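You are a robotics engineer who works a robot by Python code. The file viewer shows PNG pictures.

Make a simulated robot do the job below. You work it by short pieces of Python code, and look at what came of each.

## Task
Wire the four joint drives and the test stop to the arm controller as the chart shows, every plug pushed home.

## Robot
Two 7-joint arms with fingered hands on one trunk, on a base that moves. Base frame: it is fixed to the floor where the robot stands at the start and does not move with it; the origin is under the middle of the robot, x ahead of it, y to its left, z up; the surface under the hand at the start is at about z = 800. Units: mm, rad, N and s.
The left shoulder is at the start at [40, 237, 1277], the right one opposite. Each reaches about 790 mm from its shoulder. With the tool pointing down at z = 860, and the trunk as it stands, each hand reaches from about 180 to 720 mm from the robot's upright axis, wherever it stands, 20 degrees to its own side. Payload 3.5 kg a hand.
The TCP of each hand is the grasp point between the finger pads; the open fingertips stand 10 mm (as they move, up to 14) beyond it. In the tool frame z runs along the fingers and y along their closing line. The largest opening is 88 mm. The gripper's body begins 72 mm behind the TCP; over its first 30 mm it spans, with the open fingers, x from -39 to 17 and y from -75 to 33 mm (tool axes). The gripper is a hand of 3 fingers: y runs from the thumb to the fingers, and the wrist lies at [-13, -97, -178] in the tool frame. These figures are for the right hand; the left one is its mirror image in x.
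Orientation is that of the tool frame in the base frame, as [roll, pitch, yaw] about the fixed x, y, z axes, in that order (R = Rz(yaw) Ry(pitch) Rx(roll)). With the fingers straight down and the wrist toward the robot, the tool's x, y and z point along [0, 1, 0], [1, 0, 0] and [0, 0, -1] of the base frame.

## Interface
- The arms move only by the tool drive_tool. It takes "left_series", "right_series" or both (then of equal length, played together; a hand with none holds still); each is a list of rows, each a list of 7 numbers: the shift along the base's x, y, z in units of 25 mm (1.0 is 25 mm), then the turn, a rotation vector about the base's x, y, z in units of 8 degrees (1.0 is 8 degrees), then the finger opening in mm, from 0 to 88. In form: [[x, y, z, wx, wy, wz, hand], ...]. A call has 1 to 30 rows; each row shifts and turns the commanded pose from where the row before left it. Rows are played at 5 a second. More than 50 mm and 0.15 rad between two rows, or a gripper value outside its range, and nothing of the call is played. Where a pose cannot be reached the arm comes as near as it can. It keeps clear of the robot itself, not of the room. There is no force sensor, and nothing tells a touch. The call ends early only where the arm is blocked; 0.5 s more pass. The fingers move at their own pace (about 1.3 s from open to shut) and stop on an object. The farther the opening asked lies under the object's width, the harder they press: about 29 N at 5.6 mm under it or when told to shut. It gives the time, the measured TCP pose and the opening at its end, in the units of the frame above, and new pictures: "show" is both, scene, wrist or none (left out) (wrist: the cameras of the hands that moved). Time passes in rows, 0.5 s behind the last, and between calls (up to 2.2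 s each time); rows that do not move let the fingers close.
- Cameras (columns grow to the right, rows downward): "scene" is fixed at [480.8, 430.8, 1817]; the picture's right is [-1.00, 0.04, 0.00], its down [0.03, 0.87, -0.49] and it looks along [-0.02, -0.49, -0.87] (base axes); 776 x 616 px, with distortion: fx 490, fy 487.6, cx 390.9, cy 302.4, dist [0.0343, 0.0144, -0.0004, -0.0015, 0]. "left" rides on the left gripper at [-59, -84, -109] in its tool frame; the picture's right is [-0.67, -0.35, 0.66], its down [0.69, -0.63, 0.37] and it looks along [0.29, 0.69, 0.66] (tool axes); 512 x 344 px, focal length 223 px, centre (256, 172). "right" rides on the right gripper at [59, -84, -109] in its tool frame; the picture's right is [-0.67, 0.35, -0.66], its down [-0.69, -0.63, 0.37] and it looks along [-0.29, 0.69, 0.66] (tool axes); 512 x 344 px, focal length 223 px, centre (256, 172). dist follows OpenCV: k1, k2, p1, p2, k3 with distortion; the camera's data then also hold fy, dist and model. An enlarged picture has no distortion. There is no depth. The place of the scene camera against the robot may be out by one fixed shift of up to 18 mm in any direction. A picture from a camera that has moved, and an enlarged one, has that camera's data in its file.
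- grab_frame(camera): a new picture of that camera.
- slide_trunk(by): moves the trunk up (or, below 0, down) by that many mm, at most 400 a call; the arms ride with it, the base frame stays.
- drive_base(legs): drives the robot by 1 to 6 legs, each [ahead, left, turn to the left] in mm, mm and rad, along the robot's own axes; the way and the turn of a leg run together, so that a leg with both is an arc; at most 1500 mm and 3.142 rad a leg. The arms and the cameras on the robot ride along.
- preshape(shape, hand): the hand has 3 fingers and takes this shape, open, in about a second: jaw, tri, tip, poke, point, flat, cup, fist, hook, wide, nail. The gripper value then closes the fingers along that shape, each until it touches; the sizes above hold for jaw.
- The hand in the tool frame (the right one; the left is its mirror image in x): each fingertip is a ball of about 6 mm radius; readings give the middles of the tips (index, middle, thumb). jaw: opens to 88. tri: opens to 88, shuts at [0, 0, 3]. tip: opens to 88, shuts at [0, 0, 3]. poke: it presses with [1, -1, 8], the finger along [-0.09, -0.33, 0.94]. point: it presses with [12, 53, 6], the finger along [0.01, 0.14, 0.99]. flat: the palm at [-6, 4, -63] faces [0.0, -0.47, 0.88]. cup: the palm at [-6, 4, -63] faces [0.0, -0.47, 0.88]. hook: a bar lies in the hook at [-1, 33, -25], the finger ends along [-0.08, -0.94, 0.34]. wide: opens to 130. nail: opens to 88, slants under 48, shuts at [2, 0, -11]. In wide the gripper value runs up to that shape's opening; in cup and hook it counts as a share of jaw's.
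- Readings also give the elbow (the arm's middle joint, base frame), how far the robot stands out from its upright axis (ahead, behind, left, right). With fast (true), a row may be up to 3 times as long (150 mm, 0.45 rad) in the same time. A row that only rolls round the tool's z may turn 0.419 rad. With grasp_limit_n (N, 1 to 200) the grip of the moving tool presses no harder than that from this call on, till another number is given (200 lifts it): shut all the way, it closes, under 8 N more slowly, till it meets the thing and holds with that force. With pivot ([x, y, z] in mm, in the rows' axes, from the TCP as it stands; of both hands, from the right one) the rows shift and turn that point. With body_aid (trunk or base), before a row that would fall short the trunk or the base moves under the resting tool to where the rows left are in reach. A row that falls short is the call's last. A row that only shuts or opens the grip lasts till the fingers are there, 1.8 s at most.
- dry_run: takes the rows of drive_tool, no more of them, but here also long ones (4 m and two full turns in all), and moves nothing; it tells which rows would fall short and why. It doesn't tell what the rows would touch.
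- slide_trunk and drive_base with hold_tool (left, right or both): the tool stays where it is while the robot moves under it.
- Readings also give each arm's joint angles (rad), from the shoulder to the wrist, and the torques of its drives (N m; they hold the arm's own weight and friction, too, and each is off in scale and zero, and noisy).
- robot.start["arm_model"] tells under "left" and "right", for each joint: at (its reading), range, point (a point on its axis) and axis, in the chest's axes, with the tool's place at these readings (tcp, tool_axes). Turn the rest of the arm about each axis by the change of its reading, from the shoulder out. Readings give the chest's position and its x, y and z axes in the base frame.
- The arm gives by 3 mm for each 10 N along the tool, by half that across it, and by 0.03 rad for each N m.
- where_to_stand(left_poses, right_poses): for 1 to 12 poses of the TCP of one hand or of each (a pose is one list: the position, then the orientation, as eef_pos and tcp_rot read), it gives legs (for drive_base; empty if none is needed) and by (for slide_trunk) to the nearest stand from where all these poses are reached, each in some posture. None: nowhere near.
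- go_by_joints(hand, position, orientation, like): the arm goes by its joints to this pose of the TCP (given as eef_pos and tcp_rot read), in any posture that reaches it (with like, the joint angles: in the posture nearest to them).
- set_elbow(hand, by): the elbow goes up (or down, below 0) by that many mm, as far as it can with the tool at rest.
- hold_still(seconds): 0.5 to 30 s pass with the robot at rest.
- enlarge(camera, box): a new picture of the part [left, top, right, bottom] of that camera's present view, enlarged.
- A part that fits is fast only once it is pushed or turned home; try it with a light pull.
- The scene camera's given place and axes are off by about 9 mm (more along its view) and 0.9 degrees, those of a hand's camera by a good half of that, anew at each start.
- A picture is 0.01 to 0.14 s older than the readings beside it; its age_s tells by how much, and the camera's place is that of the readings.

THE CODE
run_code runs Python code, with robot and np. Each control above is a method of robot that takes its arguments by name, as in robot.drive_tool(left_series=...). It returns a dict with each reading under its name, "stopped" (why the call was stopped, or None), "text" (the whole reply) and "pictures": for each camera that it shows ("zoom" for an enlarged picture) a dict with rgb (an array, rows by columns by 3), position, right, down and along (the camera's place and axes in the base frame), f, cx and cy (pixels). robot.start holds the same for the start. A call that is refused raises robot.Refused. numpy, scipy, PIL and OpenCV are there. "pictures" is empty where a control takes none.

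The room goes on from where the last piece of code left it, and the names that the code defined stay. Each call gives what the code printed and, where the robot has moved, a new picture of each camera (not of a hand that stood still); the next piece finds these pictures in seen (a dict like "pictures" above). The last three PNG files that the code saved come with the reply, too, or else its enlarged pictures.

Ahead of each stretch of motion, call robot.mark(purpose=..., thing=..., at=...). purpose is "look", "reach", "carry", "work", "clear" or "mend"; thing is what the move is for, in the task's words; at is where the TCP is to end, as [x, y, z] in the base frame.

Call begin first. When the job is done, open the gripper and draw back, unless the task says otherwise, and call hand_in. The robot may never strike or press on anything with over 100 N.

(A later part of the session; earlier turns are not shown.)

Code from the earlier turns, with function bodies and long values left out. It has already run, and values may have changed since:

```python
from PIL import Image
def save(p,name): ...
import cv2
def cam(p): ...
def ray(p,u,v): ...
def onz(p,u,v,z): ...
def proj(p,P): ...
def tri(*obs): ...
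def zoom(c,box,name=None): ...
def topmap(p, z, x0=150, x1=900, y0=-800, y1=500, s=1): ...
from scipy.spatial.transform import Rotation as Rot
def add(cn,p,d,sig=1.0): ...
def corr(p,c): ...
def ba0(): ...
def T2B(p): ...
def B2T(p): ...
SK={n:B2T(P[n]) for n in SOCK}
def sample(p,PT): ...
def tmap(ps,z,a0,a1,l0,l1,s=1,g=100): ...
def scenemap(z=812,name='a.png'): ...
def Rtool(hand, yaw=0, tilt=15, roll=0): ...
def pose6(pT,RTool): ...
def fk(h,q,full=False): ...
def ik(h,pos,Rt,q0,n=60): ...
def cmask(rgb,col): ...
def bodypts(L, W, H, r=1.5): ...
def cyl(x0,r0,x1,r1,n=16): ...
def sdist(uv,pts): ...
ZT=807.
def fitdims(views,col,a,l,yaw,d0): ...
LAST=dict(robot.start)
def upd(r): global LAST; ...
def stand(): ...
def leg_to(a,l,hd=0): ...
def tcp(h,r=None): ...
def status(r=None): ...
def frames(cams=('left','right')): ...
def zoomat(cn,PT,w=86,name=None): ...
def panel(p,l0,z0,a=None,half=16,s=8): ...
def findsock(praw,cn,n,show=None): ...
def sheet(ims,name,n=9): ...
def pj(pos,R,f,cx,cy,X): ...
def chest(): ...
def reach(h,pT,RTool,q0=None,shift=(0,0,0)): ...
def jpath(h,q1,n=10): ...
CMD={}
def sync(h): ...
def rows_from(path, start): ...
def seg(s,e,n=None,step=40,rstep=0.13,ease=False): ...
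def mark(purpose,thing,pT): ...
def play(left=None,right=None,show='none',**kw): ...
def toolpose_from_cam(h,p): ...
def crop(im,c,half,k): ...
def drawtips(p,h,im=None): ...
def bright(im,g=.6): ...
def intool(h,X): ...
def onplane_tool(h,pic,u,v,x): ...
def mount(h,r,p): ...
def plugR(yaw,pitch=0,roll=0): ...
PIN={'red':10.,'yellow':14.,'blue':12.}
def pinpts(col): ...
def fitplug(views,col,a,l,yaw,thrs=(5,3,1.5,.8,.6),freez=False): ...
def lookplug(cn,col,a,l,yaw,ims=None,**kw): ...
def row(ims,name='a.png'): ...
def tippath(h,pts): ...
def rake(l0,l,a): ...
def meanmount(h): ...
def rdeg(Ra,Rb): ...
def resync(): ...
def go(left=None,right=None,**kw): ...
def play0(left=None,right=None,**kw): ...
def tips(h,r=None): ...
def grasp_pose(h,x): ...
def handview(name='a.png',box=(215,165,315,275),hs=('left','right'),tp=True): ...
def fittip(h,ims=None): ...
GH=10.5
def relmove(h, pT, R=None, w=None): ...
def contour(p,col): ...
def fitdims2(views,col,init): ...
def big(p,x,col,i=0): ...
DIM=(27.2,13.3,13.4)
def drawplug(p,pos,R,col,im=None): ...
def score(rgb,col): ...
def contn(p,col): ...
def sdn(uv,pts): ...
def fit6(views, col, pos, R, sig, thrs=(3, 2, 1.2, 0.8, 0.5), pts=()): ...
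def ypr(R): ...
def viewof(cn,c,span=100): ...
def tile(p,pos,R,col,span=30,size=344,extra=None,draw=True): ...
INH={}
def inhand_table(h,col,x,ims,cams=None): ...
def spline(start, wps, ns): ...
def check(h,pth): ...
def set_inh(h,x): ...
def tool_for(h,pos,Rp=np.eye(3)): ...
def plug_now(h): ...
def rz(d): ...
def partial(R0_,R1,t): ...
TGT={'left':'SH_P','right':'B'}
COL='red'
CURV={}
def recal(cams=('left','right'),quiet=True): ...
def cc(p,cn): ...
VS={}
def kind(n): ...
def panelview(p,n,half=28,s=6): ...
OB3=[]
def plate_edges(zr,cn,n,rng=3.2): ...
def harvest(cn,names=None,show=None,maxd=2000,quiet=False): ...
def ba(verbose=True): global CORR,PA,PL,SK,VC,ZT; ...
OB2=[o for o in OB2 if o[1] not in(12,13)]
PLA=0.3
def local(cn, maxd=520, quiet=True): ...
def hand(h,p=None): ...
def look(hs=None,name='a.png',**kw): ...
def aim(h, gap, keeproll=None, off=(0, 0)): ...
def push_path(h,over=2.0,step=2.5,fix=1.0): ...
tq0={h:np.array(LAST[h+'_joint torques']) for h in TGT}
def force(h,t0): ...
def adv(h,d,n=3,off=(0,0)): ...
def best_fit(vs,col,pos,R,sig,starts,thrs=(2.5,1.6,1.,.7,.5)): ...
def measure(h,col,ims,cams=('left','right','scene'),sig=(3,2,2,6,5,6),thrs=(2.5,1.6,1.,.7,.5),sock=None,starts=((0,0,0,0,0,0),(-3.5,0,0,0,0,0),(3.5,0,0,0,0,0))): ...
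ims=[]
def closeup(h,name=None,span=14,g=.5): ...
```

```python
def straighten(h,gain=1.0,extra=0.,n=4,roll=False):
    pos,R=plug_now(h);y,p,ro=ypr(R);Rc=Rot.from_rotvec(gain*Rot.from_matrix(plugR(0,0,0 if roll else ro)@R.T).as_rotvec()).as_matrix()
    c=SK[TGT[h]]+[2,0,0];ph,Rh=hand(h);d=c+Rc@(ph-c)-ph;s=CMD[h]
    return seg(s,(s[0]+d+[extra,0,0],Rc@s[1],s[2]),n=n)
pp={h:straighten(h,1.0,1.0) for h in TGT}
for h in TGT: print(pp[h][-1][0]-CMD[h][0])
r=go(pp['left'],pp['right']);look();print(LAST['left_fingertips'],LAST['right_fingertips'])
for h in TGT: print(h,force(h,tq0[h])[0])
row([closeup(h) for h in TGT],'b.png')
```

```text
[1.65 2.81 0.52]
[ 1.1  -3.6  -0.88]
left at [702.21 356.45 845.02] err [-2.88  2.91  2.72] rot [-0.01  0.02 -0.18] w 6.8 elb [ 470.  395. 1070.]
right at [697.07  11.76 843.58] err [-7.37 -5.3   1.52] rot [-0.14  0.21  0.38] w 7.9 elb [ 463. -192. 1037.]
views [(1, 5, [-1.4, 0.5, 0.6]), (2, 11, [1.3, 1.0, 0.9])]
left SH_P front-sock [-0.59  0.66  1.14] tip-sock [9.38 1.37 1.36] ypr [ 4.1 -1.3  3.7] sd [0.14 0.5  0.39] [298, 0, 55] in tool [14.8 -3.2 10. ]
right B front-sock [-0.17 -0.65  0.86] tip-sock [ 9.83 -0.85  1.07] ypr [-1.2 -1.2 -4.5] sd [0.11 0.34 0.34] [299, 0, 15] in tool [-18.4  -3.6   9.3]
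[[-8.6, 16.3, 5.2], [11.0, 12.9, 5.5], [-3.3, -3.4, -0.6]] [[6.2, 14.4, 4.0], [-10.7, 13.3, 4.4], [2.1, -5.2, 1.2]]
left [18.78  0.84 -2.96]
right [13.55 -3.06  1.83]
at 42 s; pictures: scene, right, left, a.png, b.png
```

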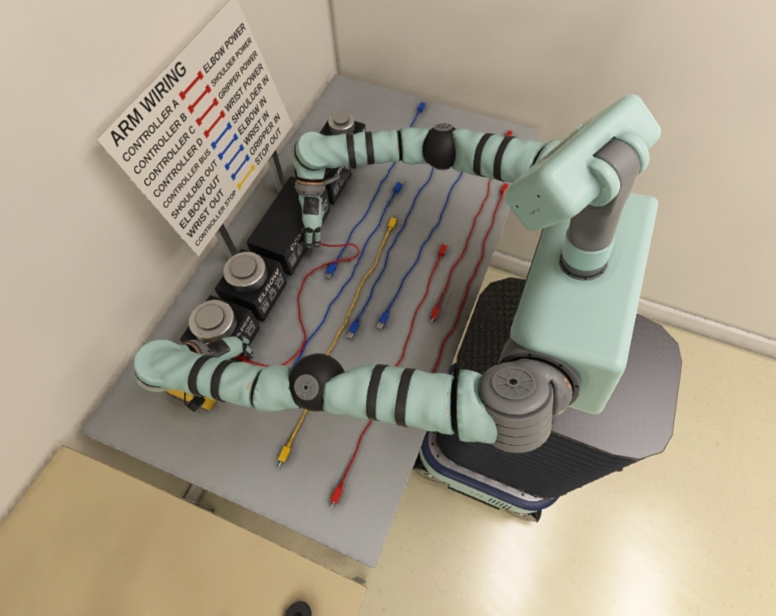

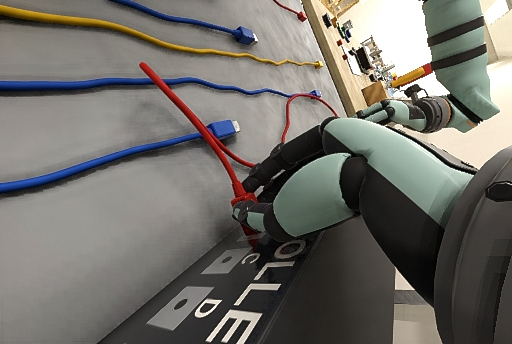

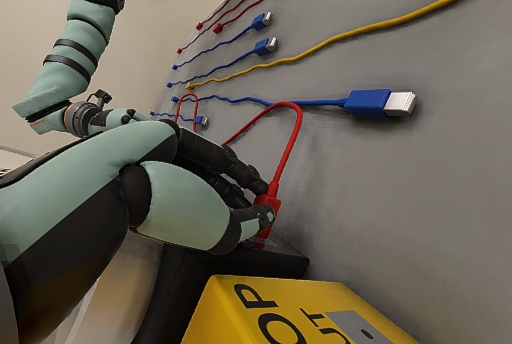

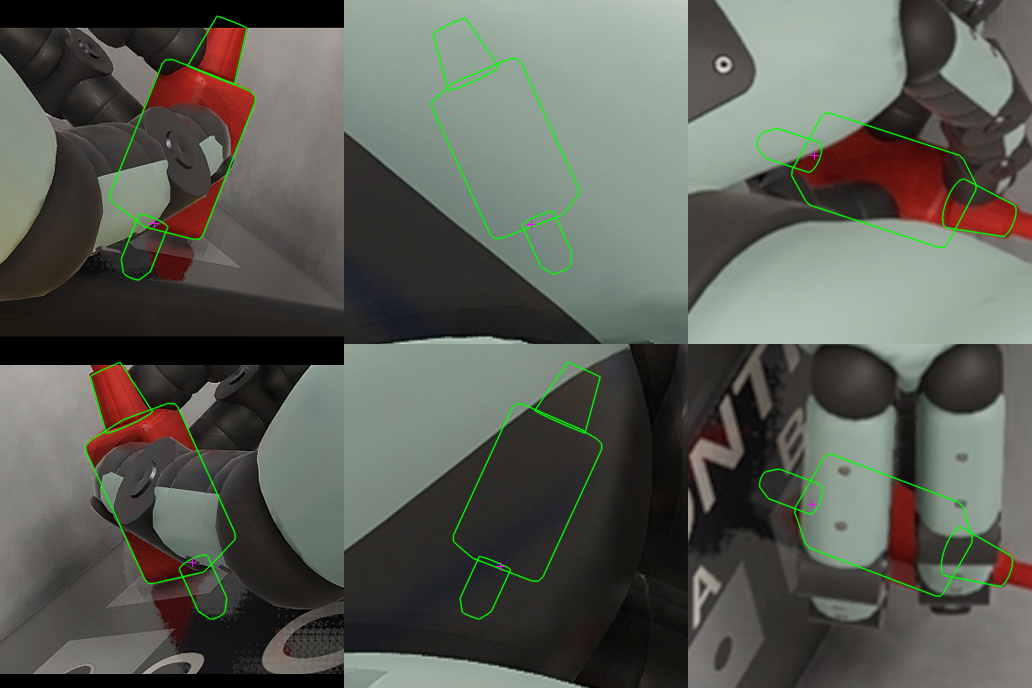

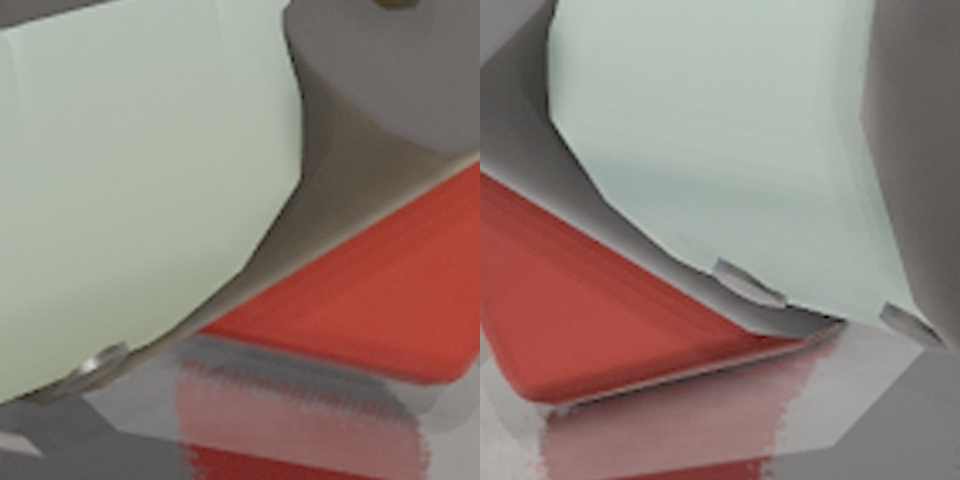

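```python
r=go(adv('left',1.5,3,(2.5,-0.5)));look();print(LAST['left_fingertips'],LAST['right_fingertips'])
for h in TGT: print(h,force(h,tq0[h])[0])
row([closeup(h) for h in TGT],'b.png')
```

```text
left at [703.05 357.22 844.86] err [-3.55  1.18  3.06] rot [ 0.25  0.07 -0.29] w 6.8 elb [ 468.  400. 1068.]
views [(1, 5, [-1.1, 0.3, -0.2]), (2, 9, [1.4, 1.0, 1.0])]
left SH_P front-sock [-0.28  1.34  1.19] tip-sock [9.71 1.67 1.51] ypr [ 1.9 -1.9  3.8] sd [0.1  0.49 0.41] [311, 0, 56] in tool [15.  -2.3 10.1]
right B front-sock [-0.19 -0.67  0.87] tip-sock [ 9.81 -0.88  1.09] ypr [-1.2 -1.2 -4.6] sd [0.1  0.37 0.33] [300, 0, 16] in tool [-18.3  -3.3   9.4]
[[-8.6, 16.3, 5.2], [9.3, 13.3, 5.2], [-3.3, -3.4, -0.6]] [[6.2, 14.4, 4.0], [-9.2, 13.4, 4.4], [2.1, -5.2, 1.2]]
left [16.45  3.91 -2.72]
right [14.59 -3.64  0.91]
at 43 s; pictures: scene, a.png, b.png
```

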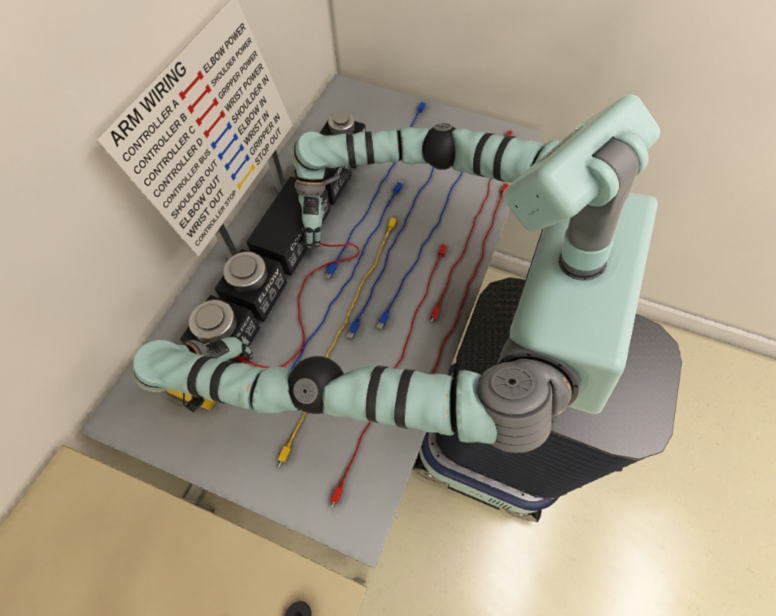

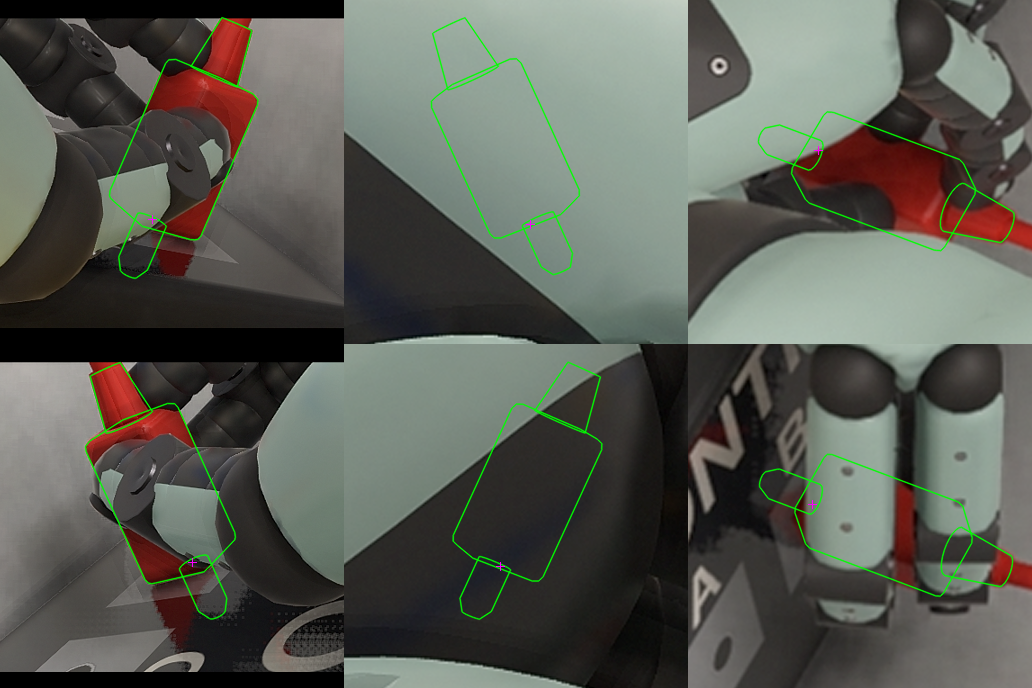

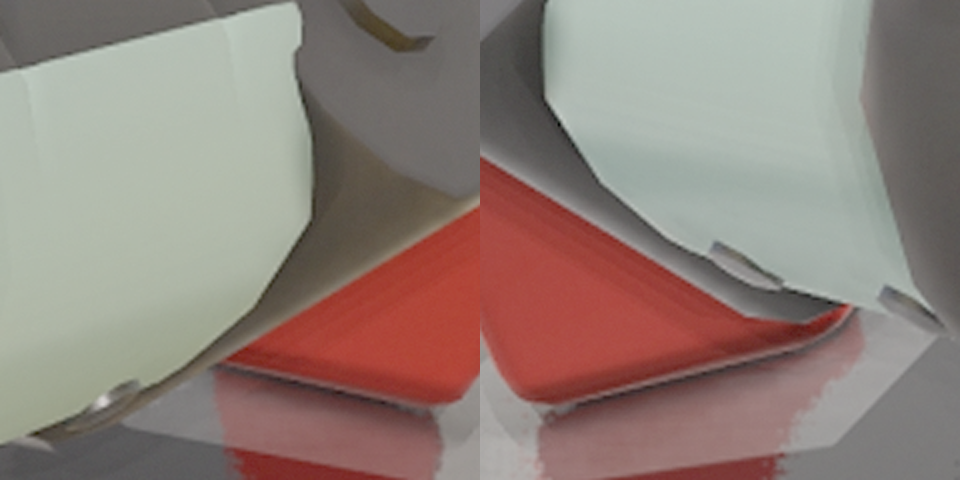

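```python
mark('work','light pull on the red plugs',hand('left')[0]-[4,0,0])
r=go(adv('left',-9.5,3,(-3,0.5)),adv('right',-9,3,(1.5,0)));look();print(LAST['left_fingertips'],LAST['right_fingertips'])
for h in TGT: print(h,force(h,tq0[h])[0])
row([closeup(h) for h in TGT],'b.png')
```

```text
left at [698.96 353.95 843.5 ] err [1.87 0.91 1.2 ] rot [ 0.19  0.16 -0.19] w 7.0 elb [ 451.  435. 1042.]
right at [693.39  12.22 842.62] err [-2.05 -6.35  0.57] rot [-0.09  0.1  -0.09] w 7.2 elb [ 458. -208. 1035.]
views [(0, 2, [-0.5, 1.1, -0.4]), (2, 3, [2.0, 1.9, 0.1])]
left SH_P front-sock [-0.43  0.64  0.39] tip-sock [9.56 0.87 0.88] ypr [ 1.3 -2.9  1.7] sd [0.09 0.34 0.32] [282, 0, 83] in tool [17.3 -5.4  8.9]
right B front-sock [-0.32 -0.59  0.58] tip-sock [ 9.68 -0.37  0.8 ] ypr [ 1.3 -1.3 -2.4] sd [0.09 0.35 0.32] [279, 0, 19] in tool [-20.7  -4.3   9.8]
[[-5.7, 12.8, 4.9], [10.7, 11.3, 5.3], [-1.6, -6.9, 2.0]] [[4.9, 11.1, 2.4], [-10.1, 12.7, 4.9], [0.8, -6.1, 2.2]]
left [ 7.25 -1.5  -5.16]
right [-3.1  -1.41 -0.63]
at 44 s; pictures: scene, left, a.png, b.png
```

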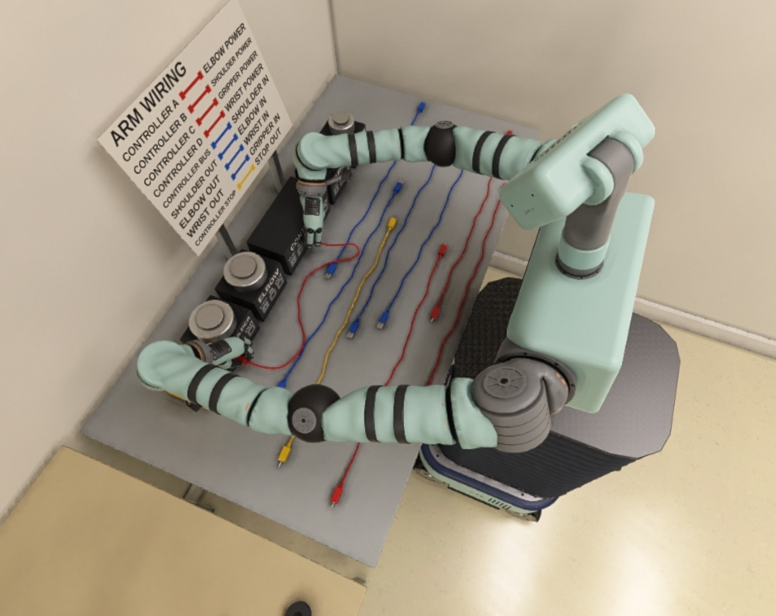

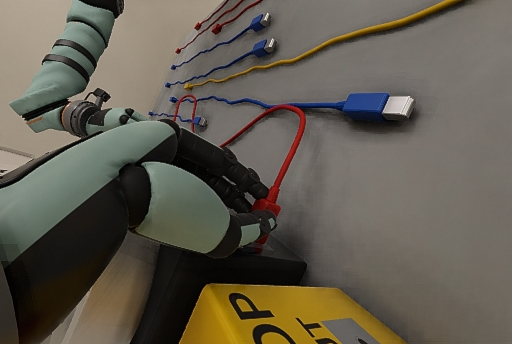

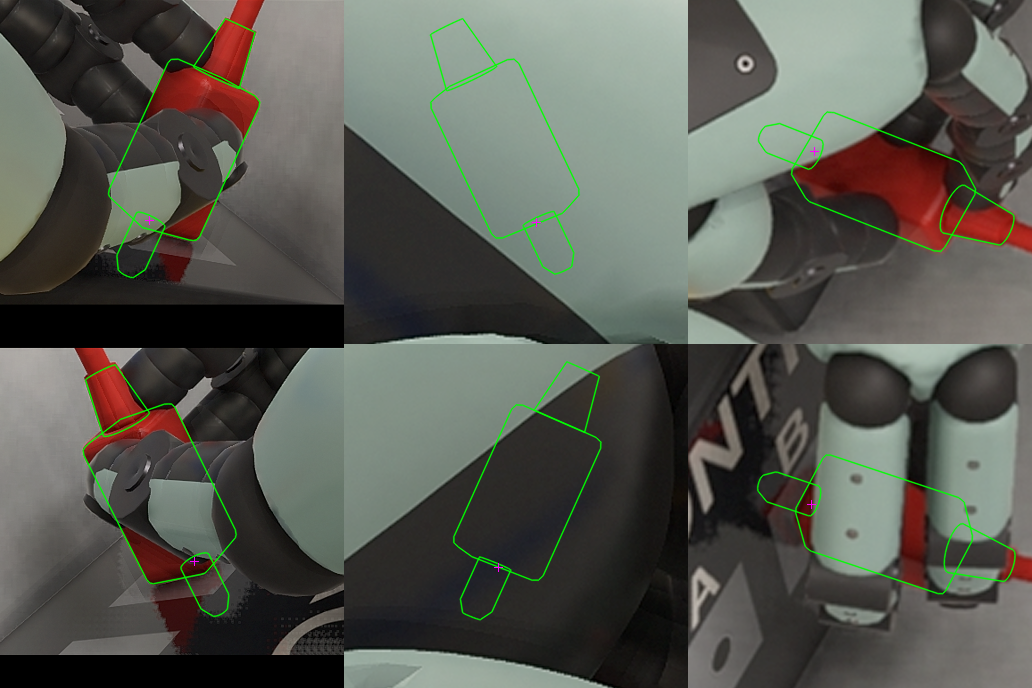

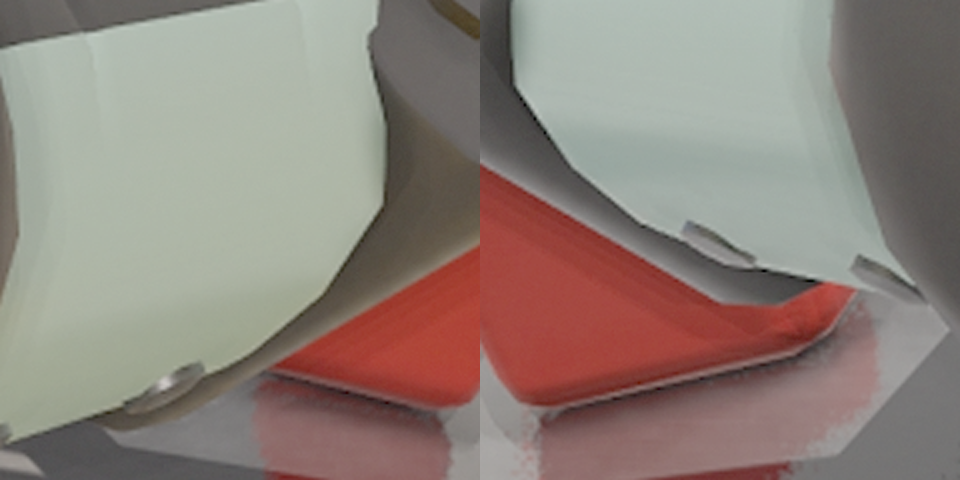

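```python
def lookplug(cns,col,x0,ims=None,sig=(6,6,.15,.5,.5,10),thrs=(6,4,2.5,1.5,1,.6)):
    pos=np.array([x0[0],x0[1],ZT+DIM[2]/2]);R=plugR(x0[2]);c=pos-R[:,0]*13
    vs=[v for v in(viewof(cn,c,105) for cn in([cns] if isinstance(cns,str) else cns)) if v is not None]
    pos,R,sd,n=fit6(vs,col,pos,R,sig,thrs);x=np.array([pos[0],pos[1],ypr(R)[0]]);print(cns,col,x,'z',round(pos[2]-ZT,1),'n',n)
    if ims is not None: ims+=[tile(v,pos,R,col,span=42) for v in vs]
    return x
BACK=16.;PREYAW=5.
def grasp_pose(h,x):
    d=plugR(x[2])[:,0];sg=1 if h=='left' else -1
    return np.array([x[0],x[1],ZT+GH])-BACK*d,Rtool(h,x[2]-sg*PREYAW)
def hover_pose(h,x,dz=48):
    p,R=grasp_pose(h,x);return p+[0,0,dz],R
def release_path(h,pull=0.,w=21):
    s=CMD[h];p=s[0]-[pull,0,0];out=[(p,s[1],s[2])]*2 if pull else []
    return out+[(p,s[1],w),(p+[-1,0,7],s[1],w),(p+[-4,0,20],s[1],w)]
def away(h,rel,tgt,w=26,n=None,zc=885):
    s=rel[-1];e=relmove(h,*tgt,w);ang=np.linalg.norm(Rot.from_matrix(e[1]@s[1].T).as_rotvec());dist=np.linalg.norm(e[0]-s[0])
    n=n or int(max(np.ceil(ang/.105),np.ceil(dist/34),8));n1=2;n2=(n-n1)//2;n3=n-n1-n2
    a1=(s[0]+[-16,0,20],partial(s[1],e[1],.06),s[2]);m=(a1[0]+e[0])/2;m[2]=max(zc,m[2])
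    return rel+spline(s,[a1,(m,partial(s[1],e[1],.55),w),e],[n1,n2,n3])
def dry(pp):
    d=robot.dry_run(**{h+'_series':rows_from(pp[h],CMD[h]) for h in pp});t=d['text'].split('\n');bad=[x for x in t if 'fingertips' not in x]
    print({h:[float(v) for v in check(h,pp[h])] for h in pp},bad);return bad==['every row is in reach']
def pad(pp):
    n=max(len(v) for v in pp.values());return {h:v+[v[-1]]*(n-len(v)) for h,v in pp.items()}
X={'left':np.array([607.1,383.9,87.6]),'right':lookplug('scene','blue',[584,-254,-90])}
pp={h:away(h,release_path(h,2.5),hover_pose(h,X[h]),n=20) for h in X}
if dry(pp):
    mark('clear','red plugs in SHOULDER POWER and CONTROLLER B',pp['left'][4][0]);r=play0(pp['left'][:5],pp['right'][:5])
    mark('reach','plugs of the blue lead for BUS and SHOULDER IN',pp['left'][-1][0]);r=go(pp['left'][5:],pp['right'][5:])
```

```text
scene blue [ 582.03 -253.16  -92.37] z 6.7 n [128]
{'left': [15.5, 0.115, 25.0], 'right': [18.9, 0.116, 25.0]} ['every row is in reach']
left at [605.34 368.45 857.91] err [ 2.1   1.74 -0.89] rot [-0.18  0.32  0.19] w 23.2 elb [324. 572. 997.]
right at [ 583.02 -235.2   859.12] err [ 0.88 -3.8   0.45] rot [ 0.09 -0.    0.09] w 26.6 elb [ 295. -415. 1100.]
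at 53 s; pictures: scene, right, left, 549_zoom.png
```

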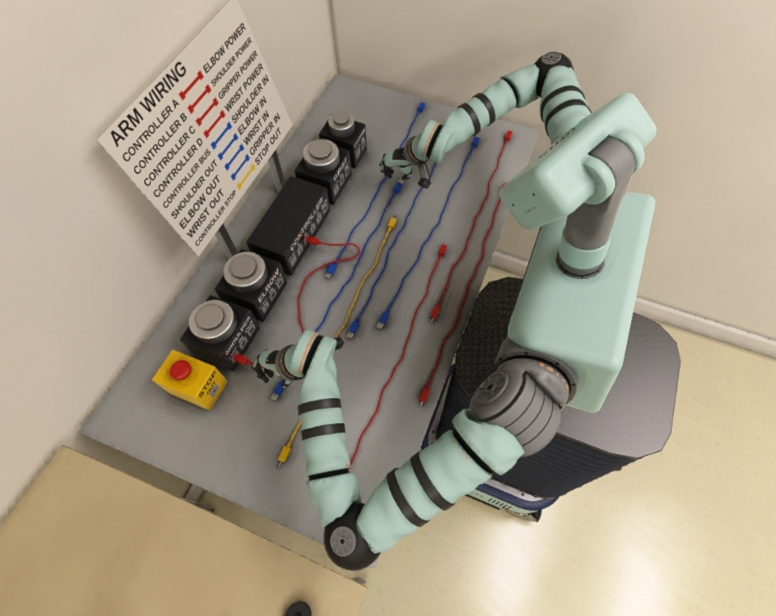

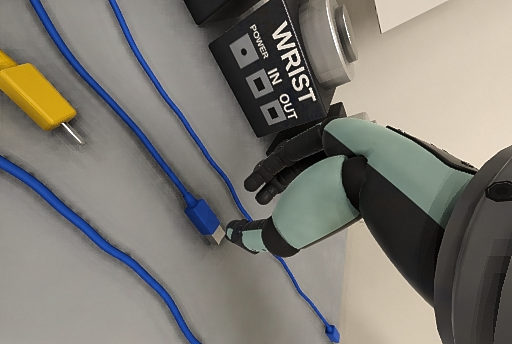

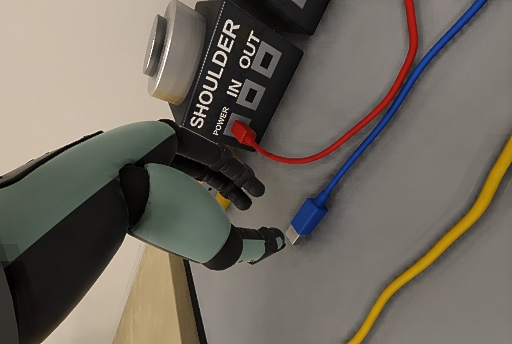

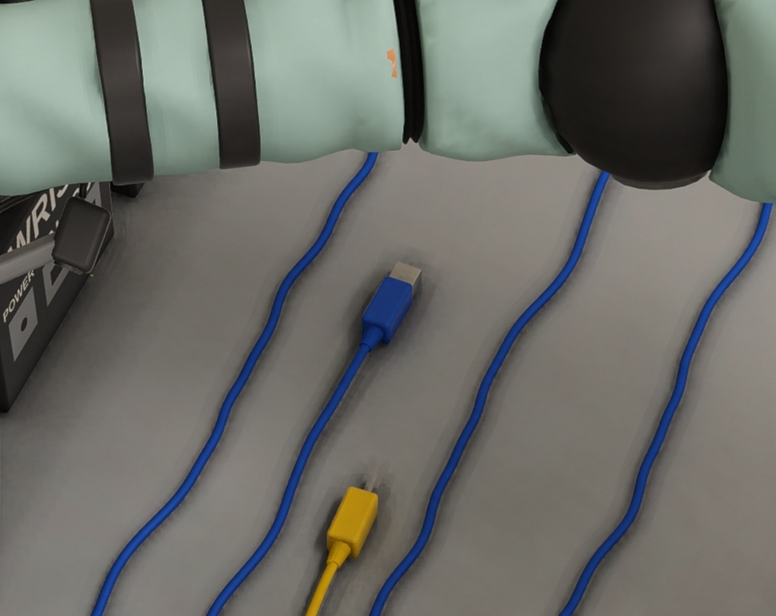

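```python
def seated(n,cams,ims=None):
    col=kind(n);pos=SK[n]-[.2,0,0];R=np.eye(3)
    vs=[v for v in(viewof(cn,pos-[12,0,0],80) for cn in cams) if v is not None]
    pos,R,sd,k=fit6(vs,col,pos,R,(3,.3,.3,3 if col=='blue' else 12,2,2),(3,2,1.2,.7,.5));print(n,'front-sock',pos-SK[n],'ypr',ypr(R).round(1),'sd',round(sd[0],2),k)
    if ims is not None: ims+=[tile(v,pos,R,col,extra=[SK[n]]) for v in vs]
def views():
    frames(('left','right','scene'));print('views',[local(c) for c in('left','right')])
views();ims=[];seated('SH_P',('left','scene'),ims);seated('B',('scene',),ims)
X={h:lookplug(h,'blue',X[h],ims) for h in X};row(ims)
print(lookplug('scene','blue',X['left']),lookplug('scene','blue',X['right']))
```

```text
views [(3, 15, [-0.7, 0.1, -0.9]), (3, 12, [-0.1, 0.5, -0.2])]
SH_P front-sock [-0.9  -0.32  0.4 ] ypr [-1.2 -2.2  2.1] sd 0.12 [317, 175]
B front-sock [-1.02 -0.31  0.19] ypr [ 2.7  1.2 -2.2] sd 0.24 [202]
left blue [607.69 383.69  87.85] z 6.6 n [310]
right blue [ 581.75 -253.86  -92.34] z 6.7 n [311]
scene blue [607.85 384.63  87.9 ] z 6.7 n [123]
scene blue [ 582.07 -253.31  -92.22] z 6.7 n [129]
[607.85 384.63  87.9 ] [ 582.07 -253.31  -92.22]
at 53 s; pictures: a.png
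```

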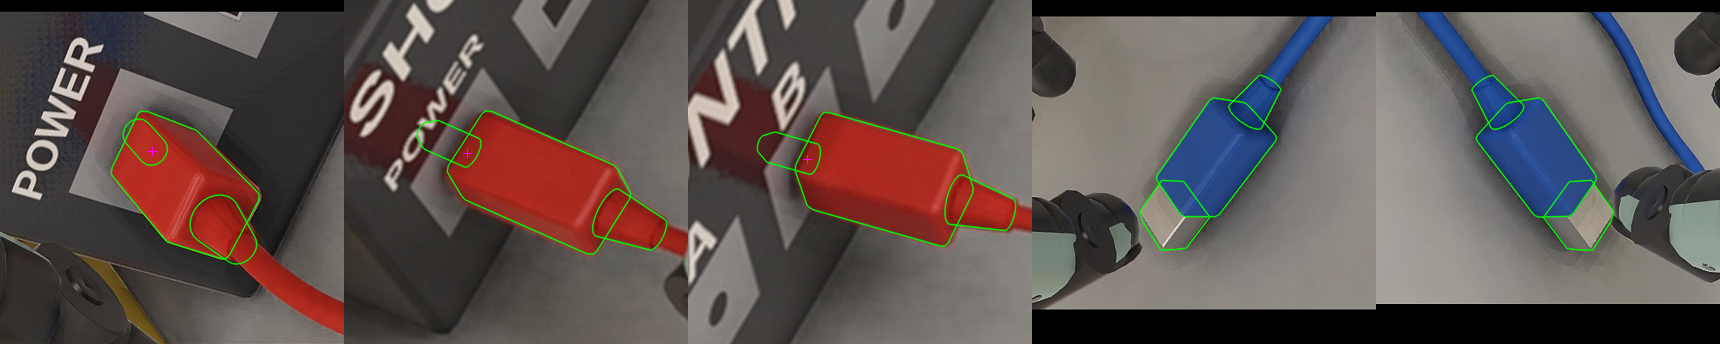

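```python
def gapview(cn,n,span=16,size=480,g=.6):
    v=viewof(cn,SK[n]-[5,0,0],50);return bright(tile(v,SK[n]+[5,0,0],np.eye(3),'red',span=span,size=size,draw=False),g/.8)
row([gapview('left','SH_P'),gapview('scene','SH_P'),gapview('scene','B')])
for n,cn in(('SH_P','left'),('SH_P','scene'),('B','scene')): seated(n,(cn,))
```

```text
SH_P front-sock [-0.5  -0.25  0.42] ypr [-1.2 -3.8 -1.2] sd 0.57 [348]
SH_P front-sock [-0.61  0.07  0.01] ypr [-0.4 -1.   7. ] sd 0.25 [218]
B front-sock [-0.89 -0.3   0.19] ypr [ 2.8  1.  -2. ] sd 0.24 [202]
at 53 s; pictures: a.png
```

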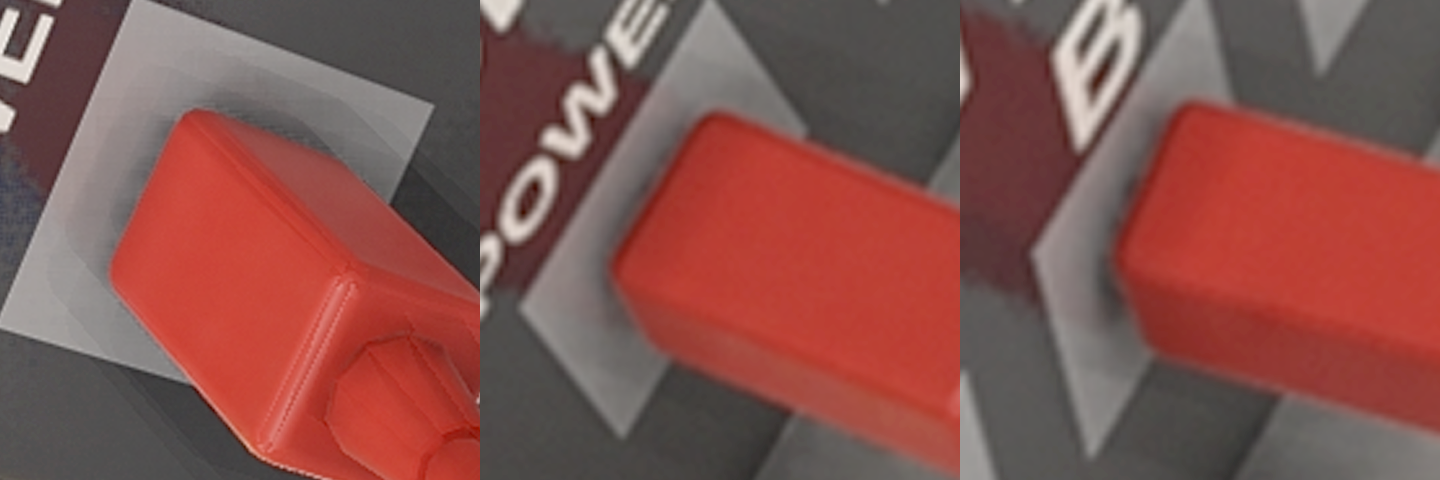

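```python
def descend(h,x,w=26,close=6):
    e=relmove(h,*grasp_pose(h,x),w);s=CMD[h]
    return spline(s,[(e[0]+[0,0,14],e[1],w),e],[3,3])+[e,(e[0],e[1],close),(e[0],e[1],close)]
def after_grasp(name='a.png'):
    views();ims=[]
    for h in X:
        g=grasp_pose(h,X[h]);print(h,'tcp-target',hand(h)[0]-g[0],LAST[h+'_fingertips'],'tip heights',(tips(h)[:,2]-ZT).round(1))
        x=lookplug((h,'scene'),COL,X[h],ims,sig=(2,2,.4,3,1.5,6),thrs=(3,2,1.2,.8,.5));set_inh(h,x);print('  in tool',INH[h][0].round(1),'yaw change',round(x[2]-X[h][2],1))
    row(ims,name)
COL='blue';TGT={'left':'SH_IN','right':'BUS'}
pp={h:descend(h,X[h]) for h in X}
r=go(pp['left'],pp['right'],grasp_limit_n=22);after_grasp()
```

```text
left at [607.78 366.22 811.58] err [ 2.36  0.37 -0.45] rot [-0.01  0.3   0.29] w 9.9 elb [315. 564. 969.]
right at [ 581.15 -236.98  811.64] err [-0.87 -3.17 -0.24] rot [ 0.19 -0.01 -0.19] w 9.9 elb [ 300. -412. 1072.]
views [(2, 11, [-0.7, 0.8, -0.7]), (3, 12, [1.1, 0.3, 0.1])]
left tcp-target [ 0.02 -0.75  0.24] [[-5.3, 10.6, 2.3], [9.1, 10.3, 3.1], [0.3, -9.1, 2.3]] tip heights [ 7.1 10.1  8.6]
('left', 'scene') blue [607.99 383.45  87.86] z 6.9 n [211, 88]
  in tool [14.9 -1.1  8.2] yaw change 0.0
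right tcp-target [-0.88  0.01  0.29] [[4.6, 10.3, 2.8], [-9.3, 12.3, 2.3], [0.5, -9.9, 1.7]] tip heights [ 6.9 11.   9. ]
('right', 'scene') blue [ 582.07 -254.61  -90.17] z 6.5 n [207, 104]
  in tool [-15.1  -0.2   8.3] yaw change 2.2
at 55 s; pictures: scene, right, left, a.png
```

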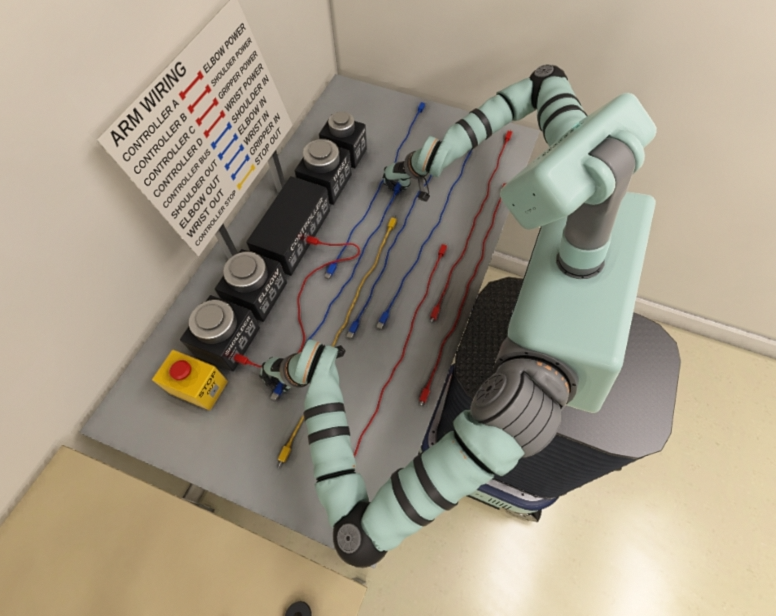

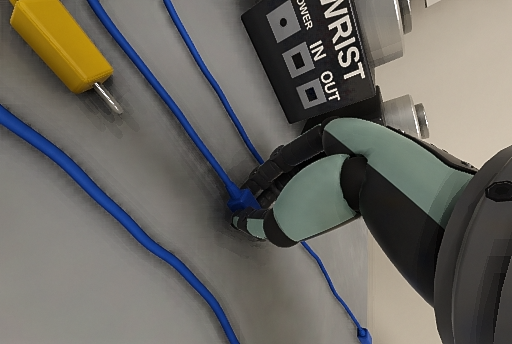

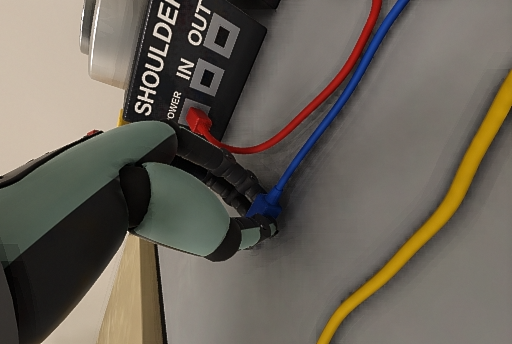

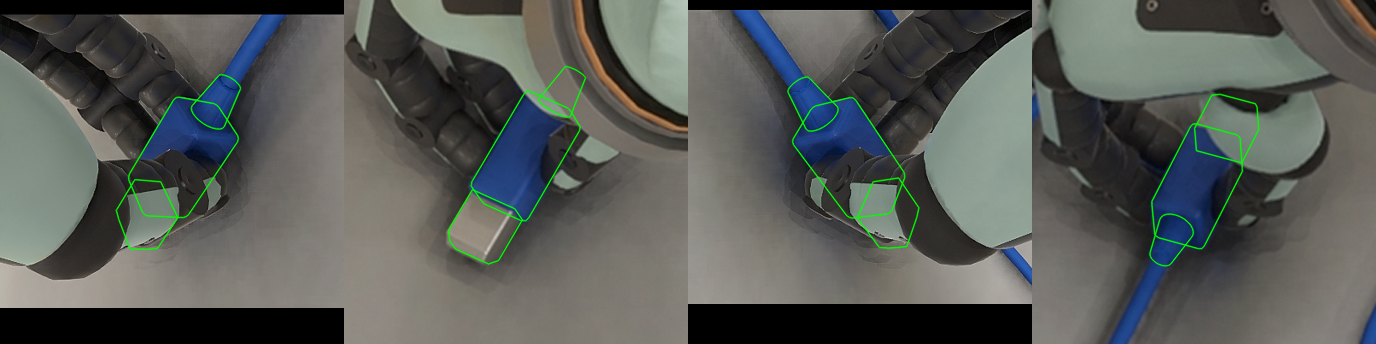

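```python
def carry_path(h,gap=6.,zc=885,am=635,n=None,dl=0.,da=0.):
    pe,Re=tool_for(h,SK[TGT[h]]-[PIN[COL]+gap+da,-dl,0]);e=relmove(h,pe,Re);s=CMD[h];w=s[2]
    ang=np.linalg.norm(Rot.from_matrix(e[1]@s[1].T).as_rotvec());dist=np.linalg.norm(e[0]-s[0])
    n=n or int(max(np.ceil(ang/.12/2),np.ceil(dist/30/2),5))
    return spline(s,[(s[0]+[0,0,30],partial(s[1],e[1],.02),w),(np.array([min(am,(s[0][0]+e[0][0])/2),(s[0][1]+e[0][1])/2,zc]),partial(s[1],e[1],.5),w),(e[0]+[-20,0,20],partial(s[1],e[1],.98),w),e],[3,n,n,4])
pp={h:carry_path(h,n=7) for h in TGT}
if dry(pp):
    mark('carry','blue lead to SHOULDER IN and CONTROLLER BUS',pp['left'][-1][0]);r=go(pp['left'],pp['right']);look();print(LAST['left_fingertips'],LAST['right_fingertips'])
```

```text
{'left': [11.0, 0.135, 21.0], 'right': [18.3, 0.139, 21.0]} ['every row is in reach']
left at [684.37 316.64 841.3 ] err [2.66 1.46 1.65] rot [ 0.15 -0.2   0.09] w 9.9 elb [385. 513. 994.]
right at [681.08 -85.01 839.83] err [-1.25 -4.33  0.34] rot [-0.01 -0.02 -0.08] w 9.5 elb [ 398. -324. 1038.]
views [(3, 25, [0.0, 0.8, -0.4]), (1, 19, [0.4, 0.7, -1.9])]
left SH_IN front-sock [-18.21   2.54   3.12] tip-sock [-5.06  3.1   4.12] ypr [ 2.4 -4.4 -1.9] sd [0.1  0.21 0.17] [280, 30, 63] in tool [14.7 -2.4  6.3]
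right BUS front-sock [-18.3    1.06  -0.13] tip-sock [-5.12  1.13  0.52] ypr [ 0.3 -2.8 -2.3] sd [0.09 0.23 0.14] [263, 79, 32] in tool [-16.4   2.5  10.1]
[[-5.3, 10.6, 2.3], [9.1, 10.3, 3.1], [-0.7, -10.5, 1.7]] [[4.6, 10.3, 2.8], [-8.8, 9.0, 1.8], [0.5, -9.9, 1.7]]
at 60 s; pictures: scene, right, left, a.png
```

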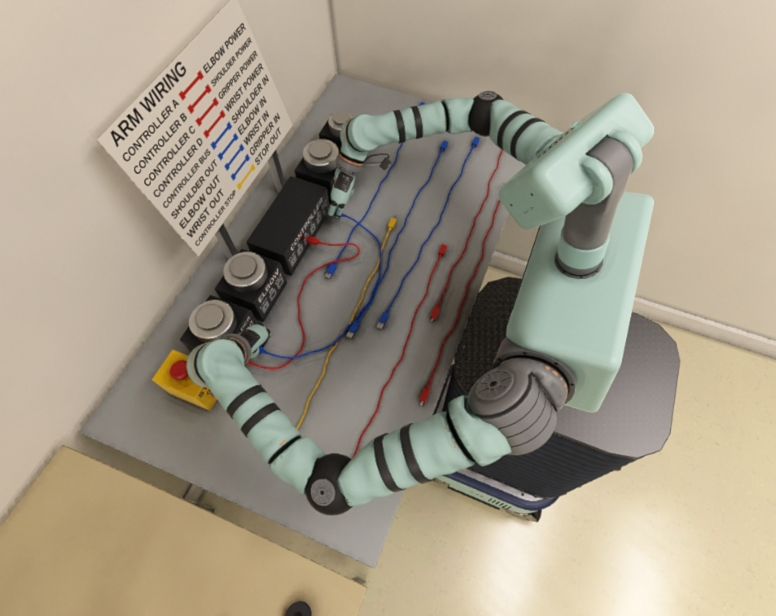

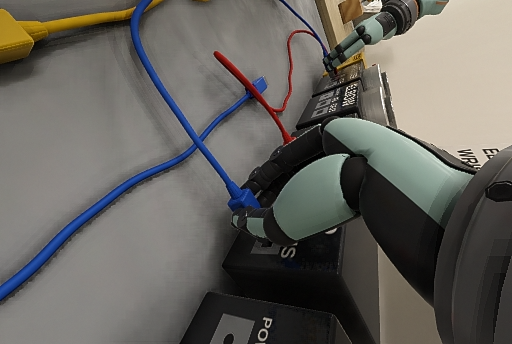

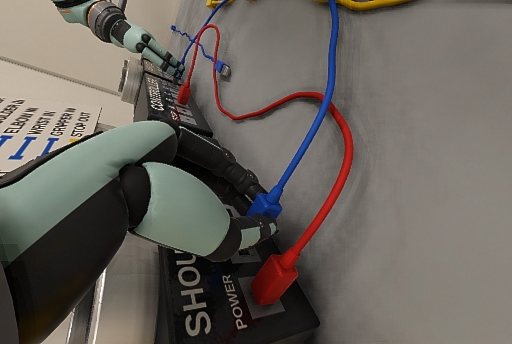

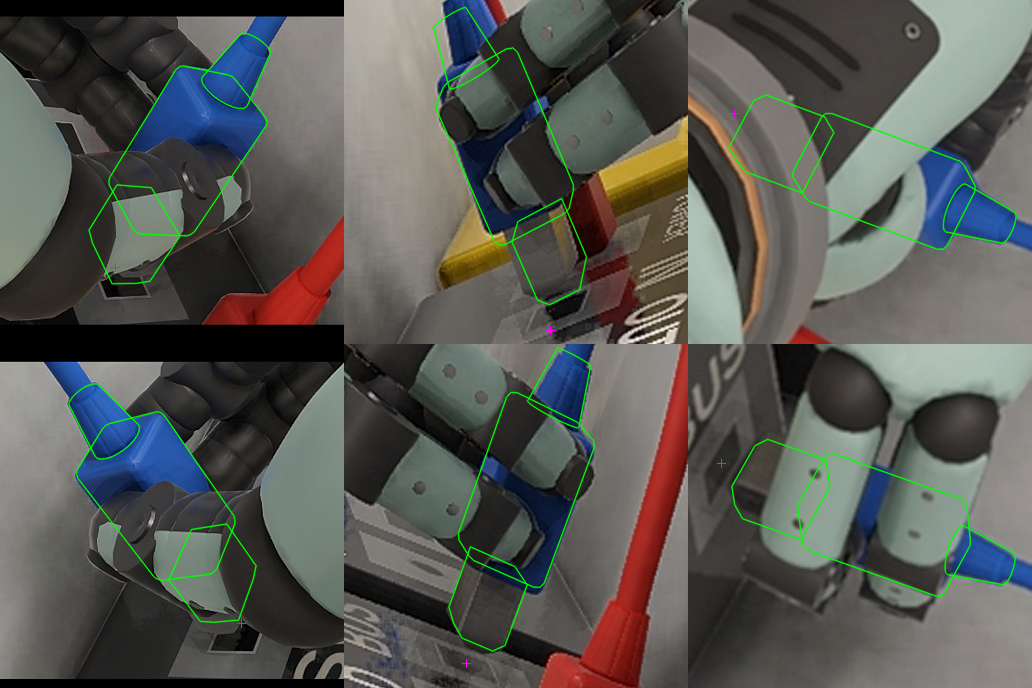

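```python
def sockoutline(q,im,n,colr=(255,0,255)):
    c=SK[n]
    if kind(n)=='blue': hl=np.array([[0,6.5,4.5],[0,-6.5,4.5],[0,-6.5,-4.5],[0,6.5,-4.5]])
    else: hl=cyl(0,3.25 if kind(n)=='red' else 2.25,0,1)[:16]
    for Q in(hl,np.array([[PLA,12.1,12],[PLA,-12.1,12],[PLA,-12.1,-11.7],[PLA,12.1,-11.7]])):
        cv2.polylines(im,[(proj(q,T2B(c+Q))*16).astype(np.int32)],True,colr,1,cv2.LINE_AA,4)
def tile(p,pos,R,col,span=30,size=344,extra=None,draw=True,sock=None,g=.7,cen=None):
    c=np.array(pos)-R[:,0]*7 if cen is None else cen;u,v=proj(p,T2B(c))[0];sc=p['f']/((T2B(c)-p['position'])@p['along']);k=size/2/(span*sc)
    M=np.array([[k,0,size/2-k*u],[0,k,size/2-k*v]]);q=dict(p)
    q['rgb']=cv2.warpAffine(np.asarray(p['rgb']).astype(np.uint8),M,(size,size),flags=cv2.INTER_CUBIC);q['f']=p['f']*k;q['cx']=p['cx']*k+M[0,2];q['cy']=p['cy']*k+M[1,2]
    im=np.ascontiguousarray(bright(q['rgb'],g))
    if draw: drawplug(q,pos,R,col,im)
    if sock: sockoutline(q,im,sock)
    for X_ in extra or []:
        cv2.drawMarker(im,tuple(int(round(t)) for t in proj(q,T2B(X_))[0]),(255,0,255),cv2.MARKER_CROSS,9)
    return im
G0={'left':(np.array([14.9,-1.1,8.2]),None),'right':(np.array([-15.1,-.2,8.3]),None)}
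ims=[]
for h in TGT:
    p,Rh=hand(h);R=Rh@Rtool(h,-5 if h=='left' else 5+2.2).T@np.eye(3)
    R=Rh@(Rtool(h,-5 if h=='left' else 2.8).T);pos=p+Rh@G0[h][0]
    pos,R,sd,n=fit6(VS[h][:1],'blue',pos,R,(1,.4,.4,3,3,3));print(h,pos-SK[TGT[h]],pos+R[:,0]*13.2-SK[TGT[h]],ypr(R),sd,n,Rh.T@(pos-p))
    ims.append(np.hstack([tile(v,pos,R,'blue',span=30,size=500,sock=TGT[h],g=.55) for v in VS[h]]))
Image.fromarray(np.vstack(ims)).save('a.png')
print(VC[CURV['left'][0]],VC[CURV['right'][0]]);print([(o[3],'LRTB'[o[6]]) for o in OB3 if o[1]==CURV['right'][0]],[o[3] for o in OB2 if o[1]==CURV['right'][0]])
```

```text
left [-18.2    1.01   1.55] [-5.01  0.61  1.56] [-1.77 -0.04  1.37] [0.29 0.27 0.26 1.44 1.12 1.09] [279] [14.38 -0.88  7.84]
right [-20.17  -1.3    1.73] [-6.98 -0.95  1.84] [ 1.53 -0.48 -2.32] [0.31 0.28 0.27 1.54 1.21 1.14] [262] [-14.99   0.22   7.83]
[ 0.03  0.8  -0.42 -0.    0.   -0.  ] [ 0.41  0.74 -1.93  0.    0.    0.  ]
[('SH_IN', 'L'), ('SH_IN', 'R'), ('SH_IN', 'B'), ('SH_OUT', 'R'), ('SH_OUT', 'T'), ('SH_OUT', 'B'), ('EL_P', 'L'), ('EL_P', 'T'), ('EL_P', 'B'), ('EL_IN', 'T'), ('EL_IN', 'B'), ('EL_OUT', 'R'), ('EL_OUT', 'T'), ('EL_OUT', 'B'), ('BUS', 'R'), ('BUS', 'B'), ('WR_P', 'L'), ('WR_P', 'T'), ('WR_P', 'B')] ['WR_P']
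at 60 s; pictures: a.png
```

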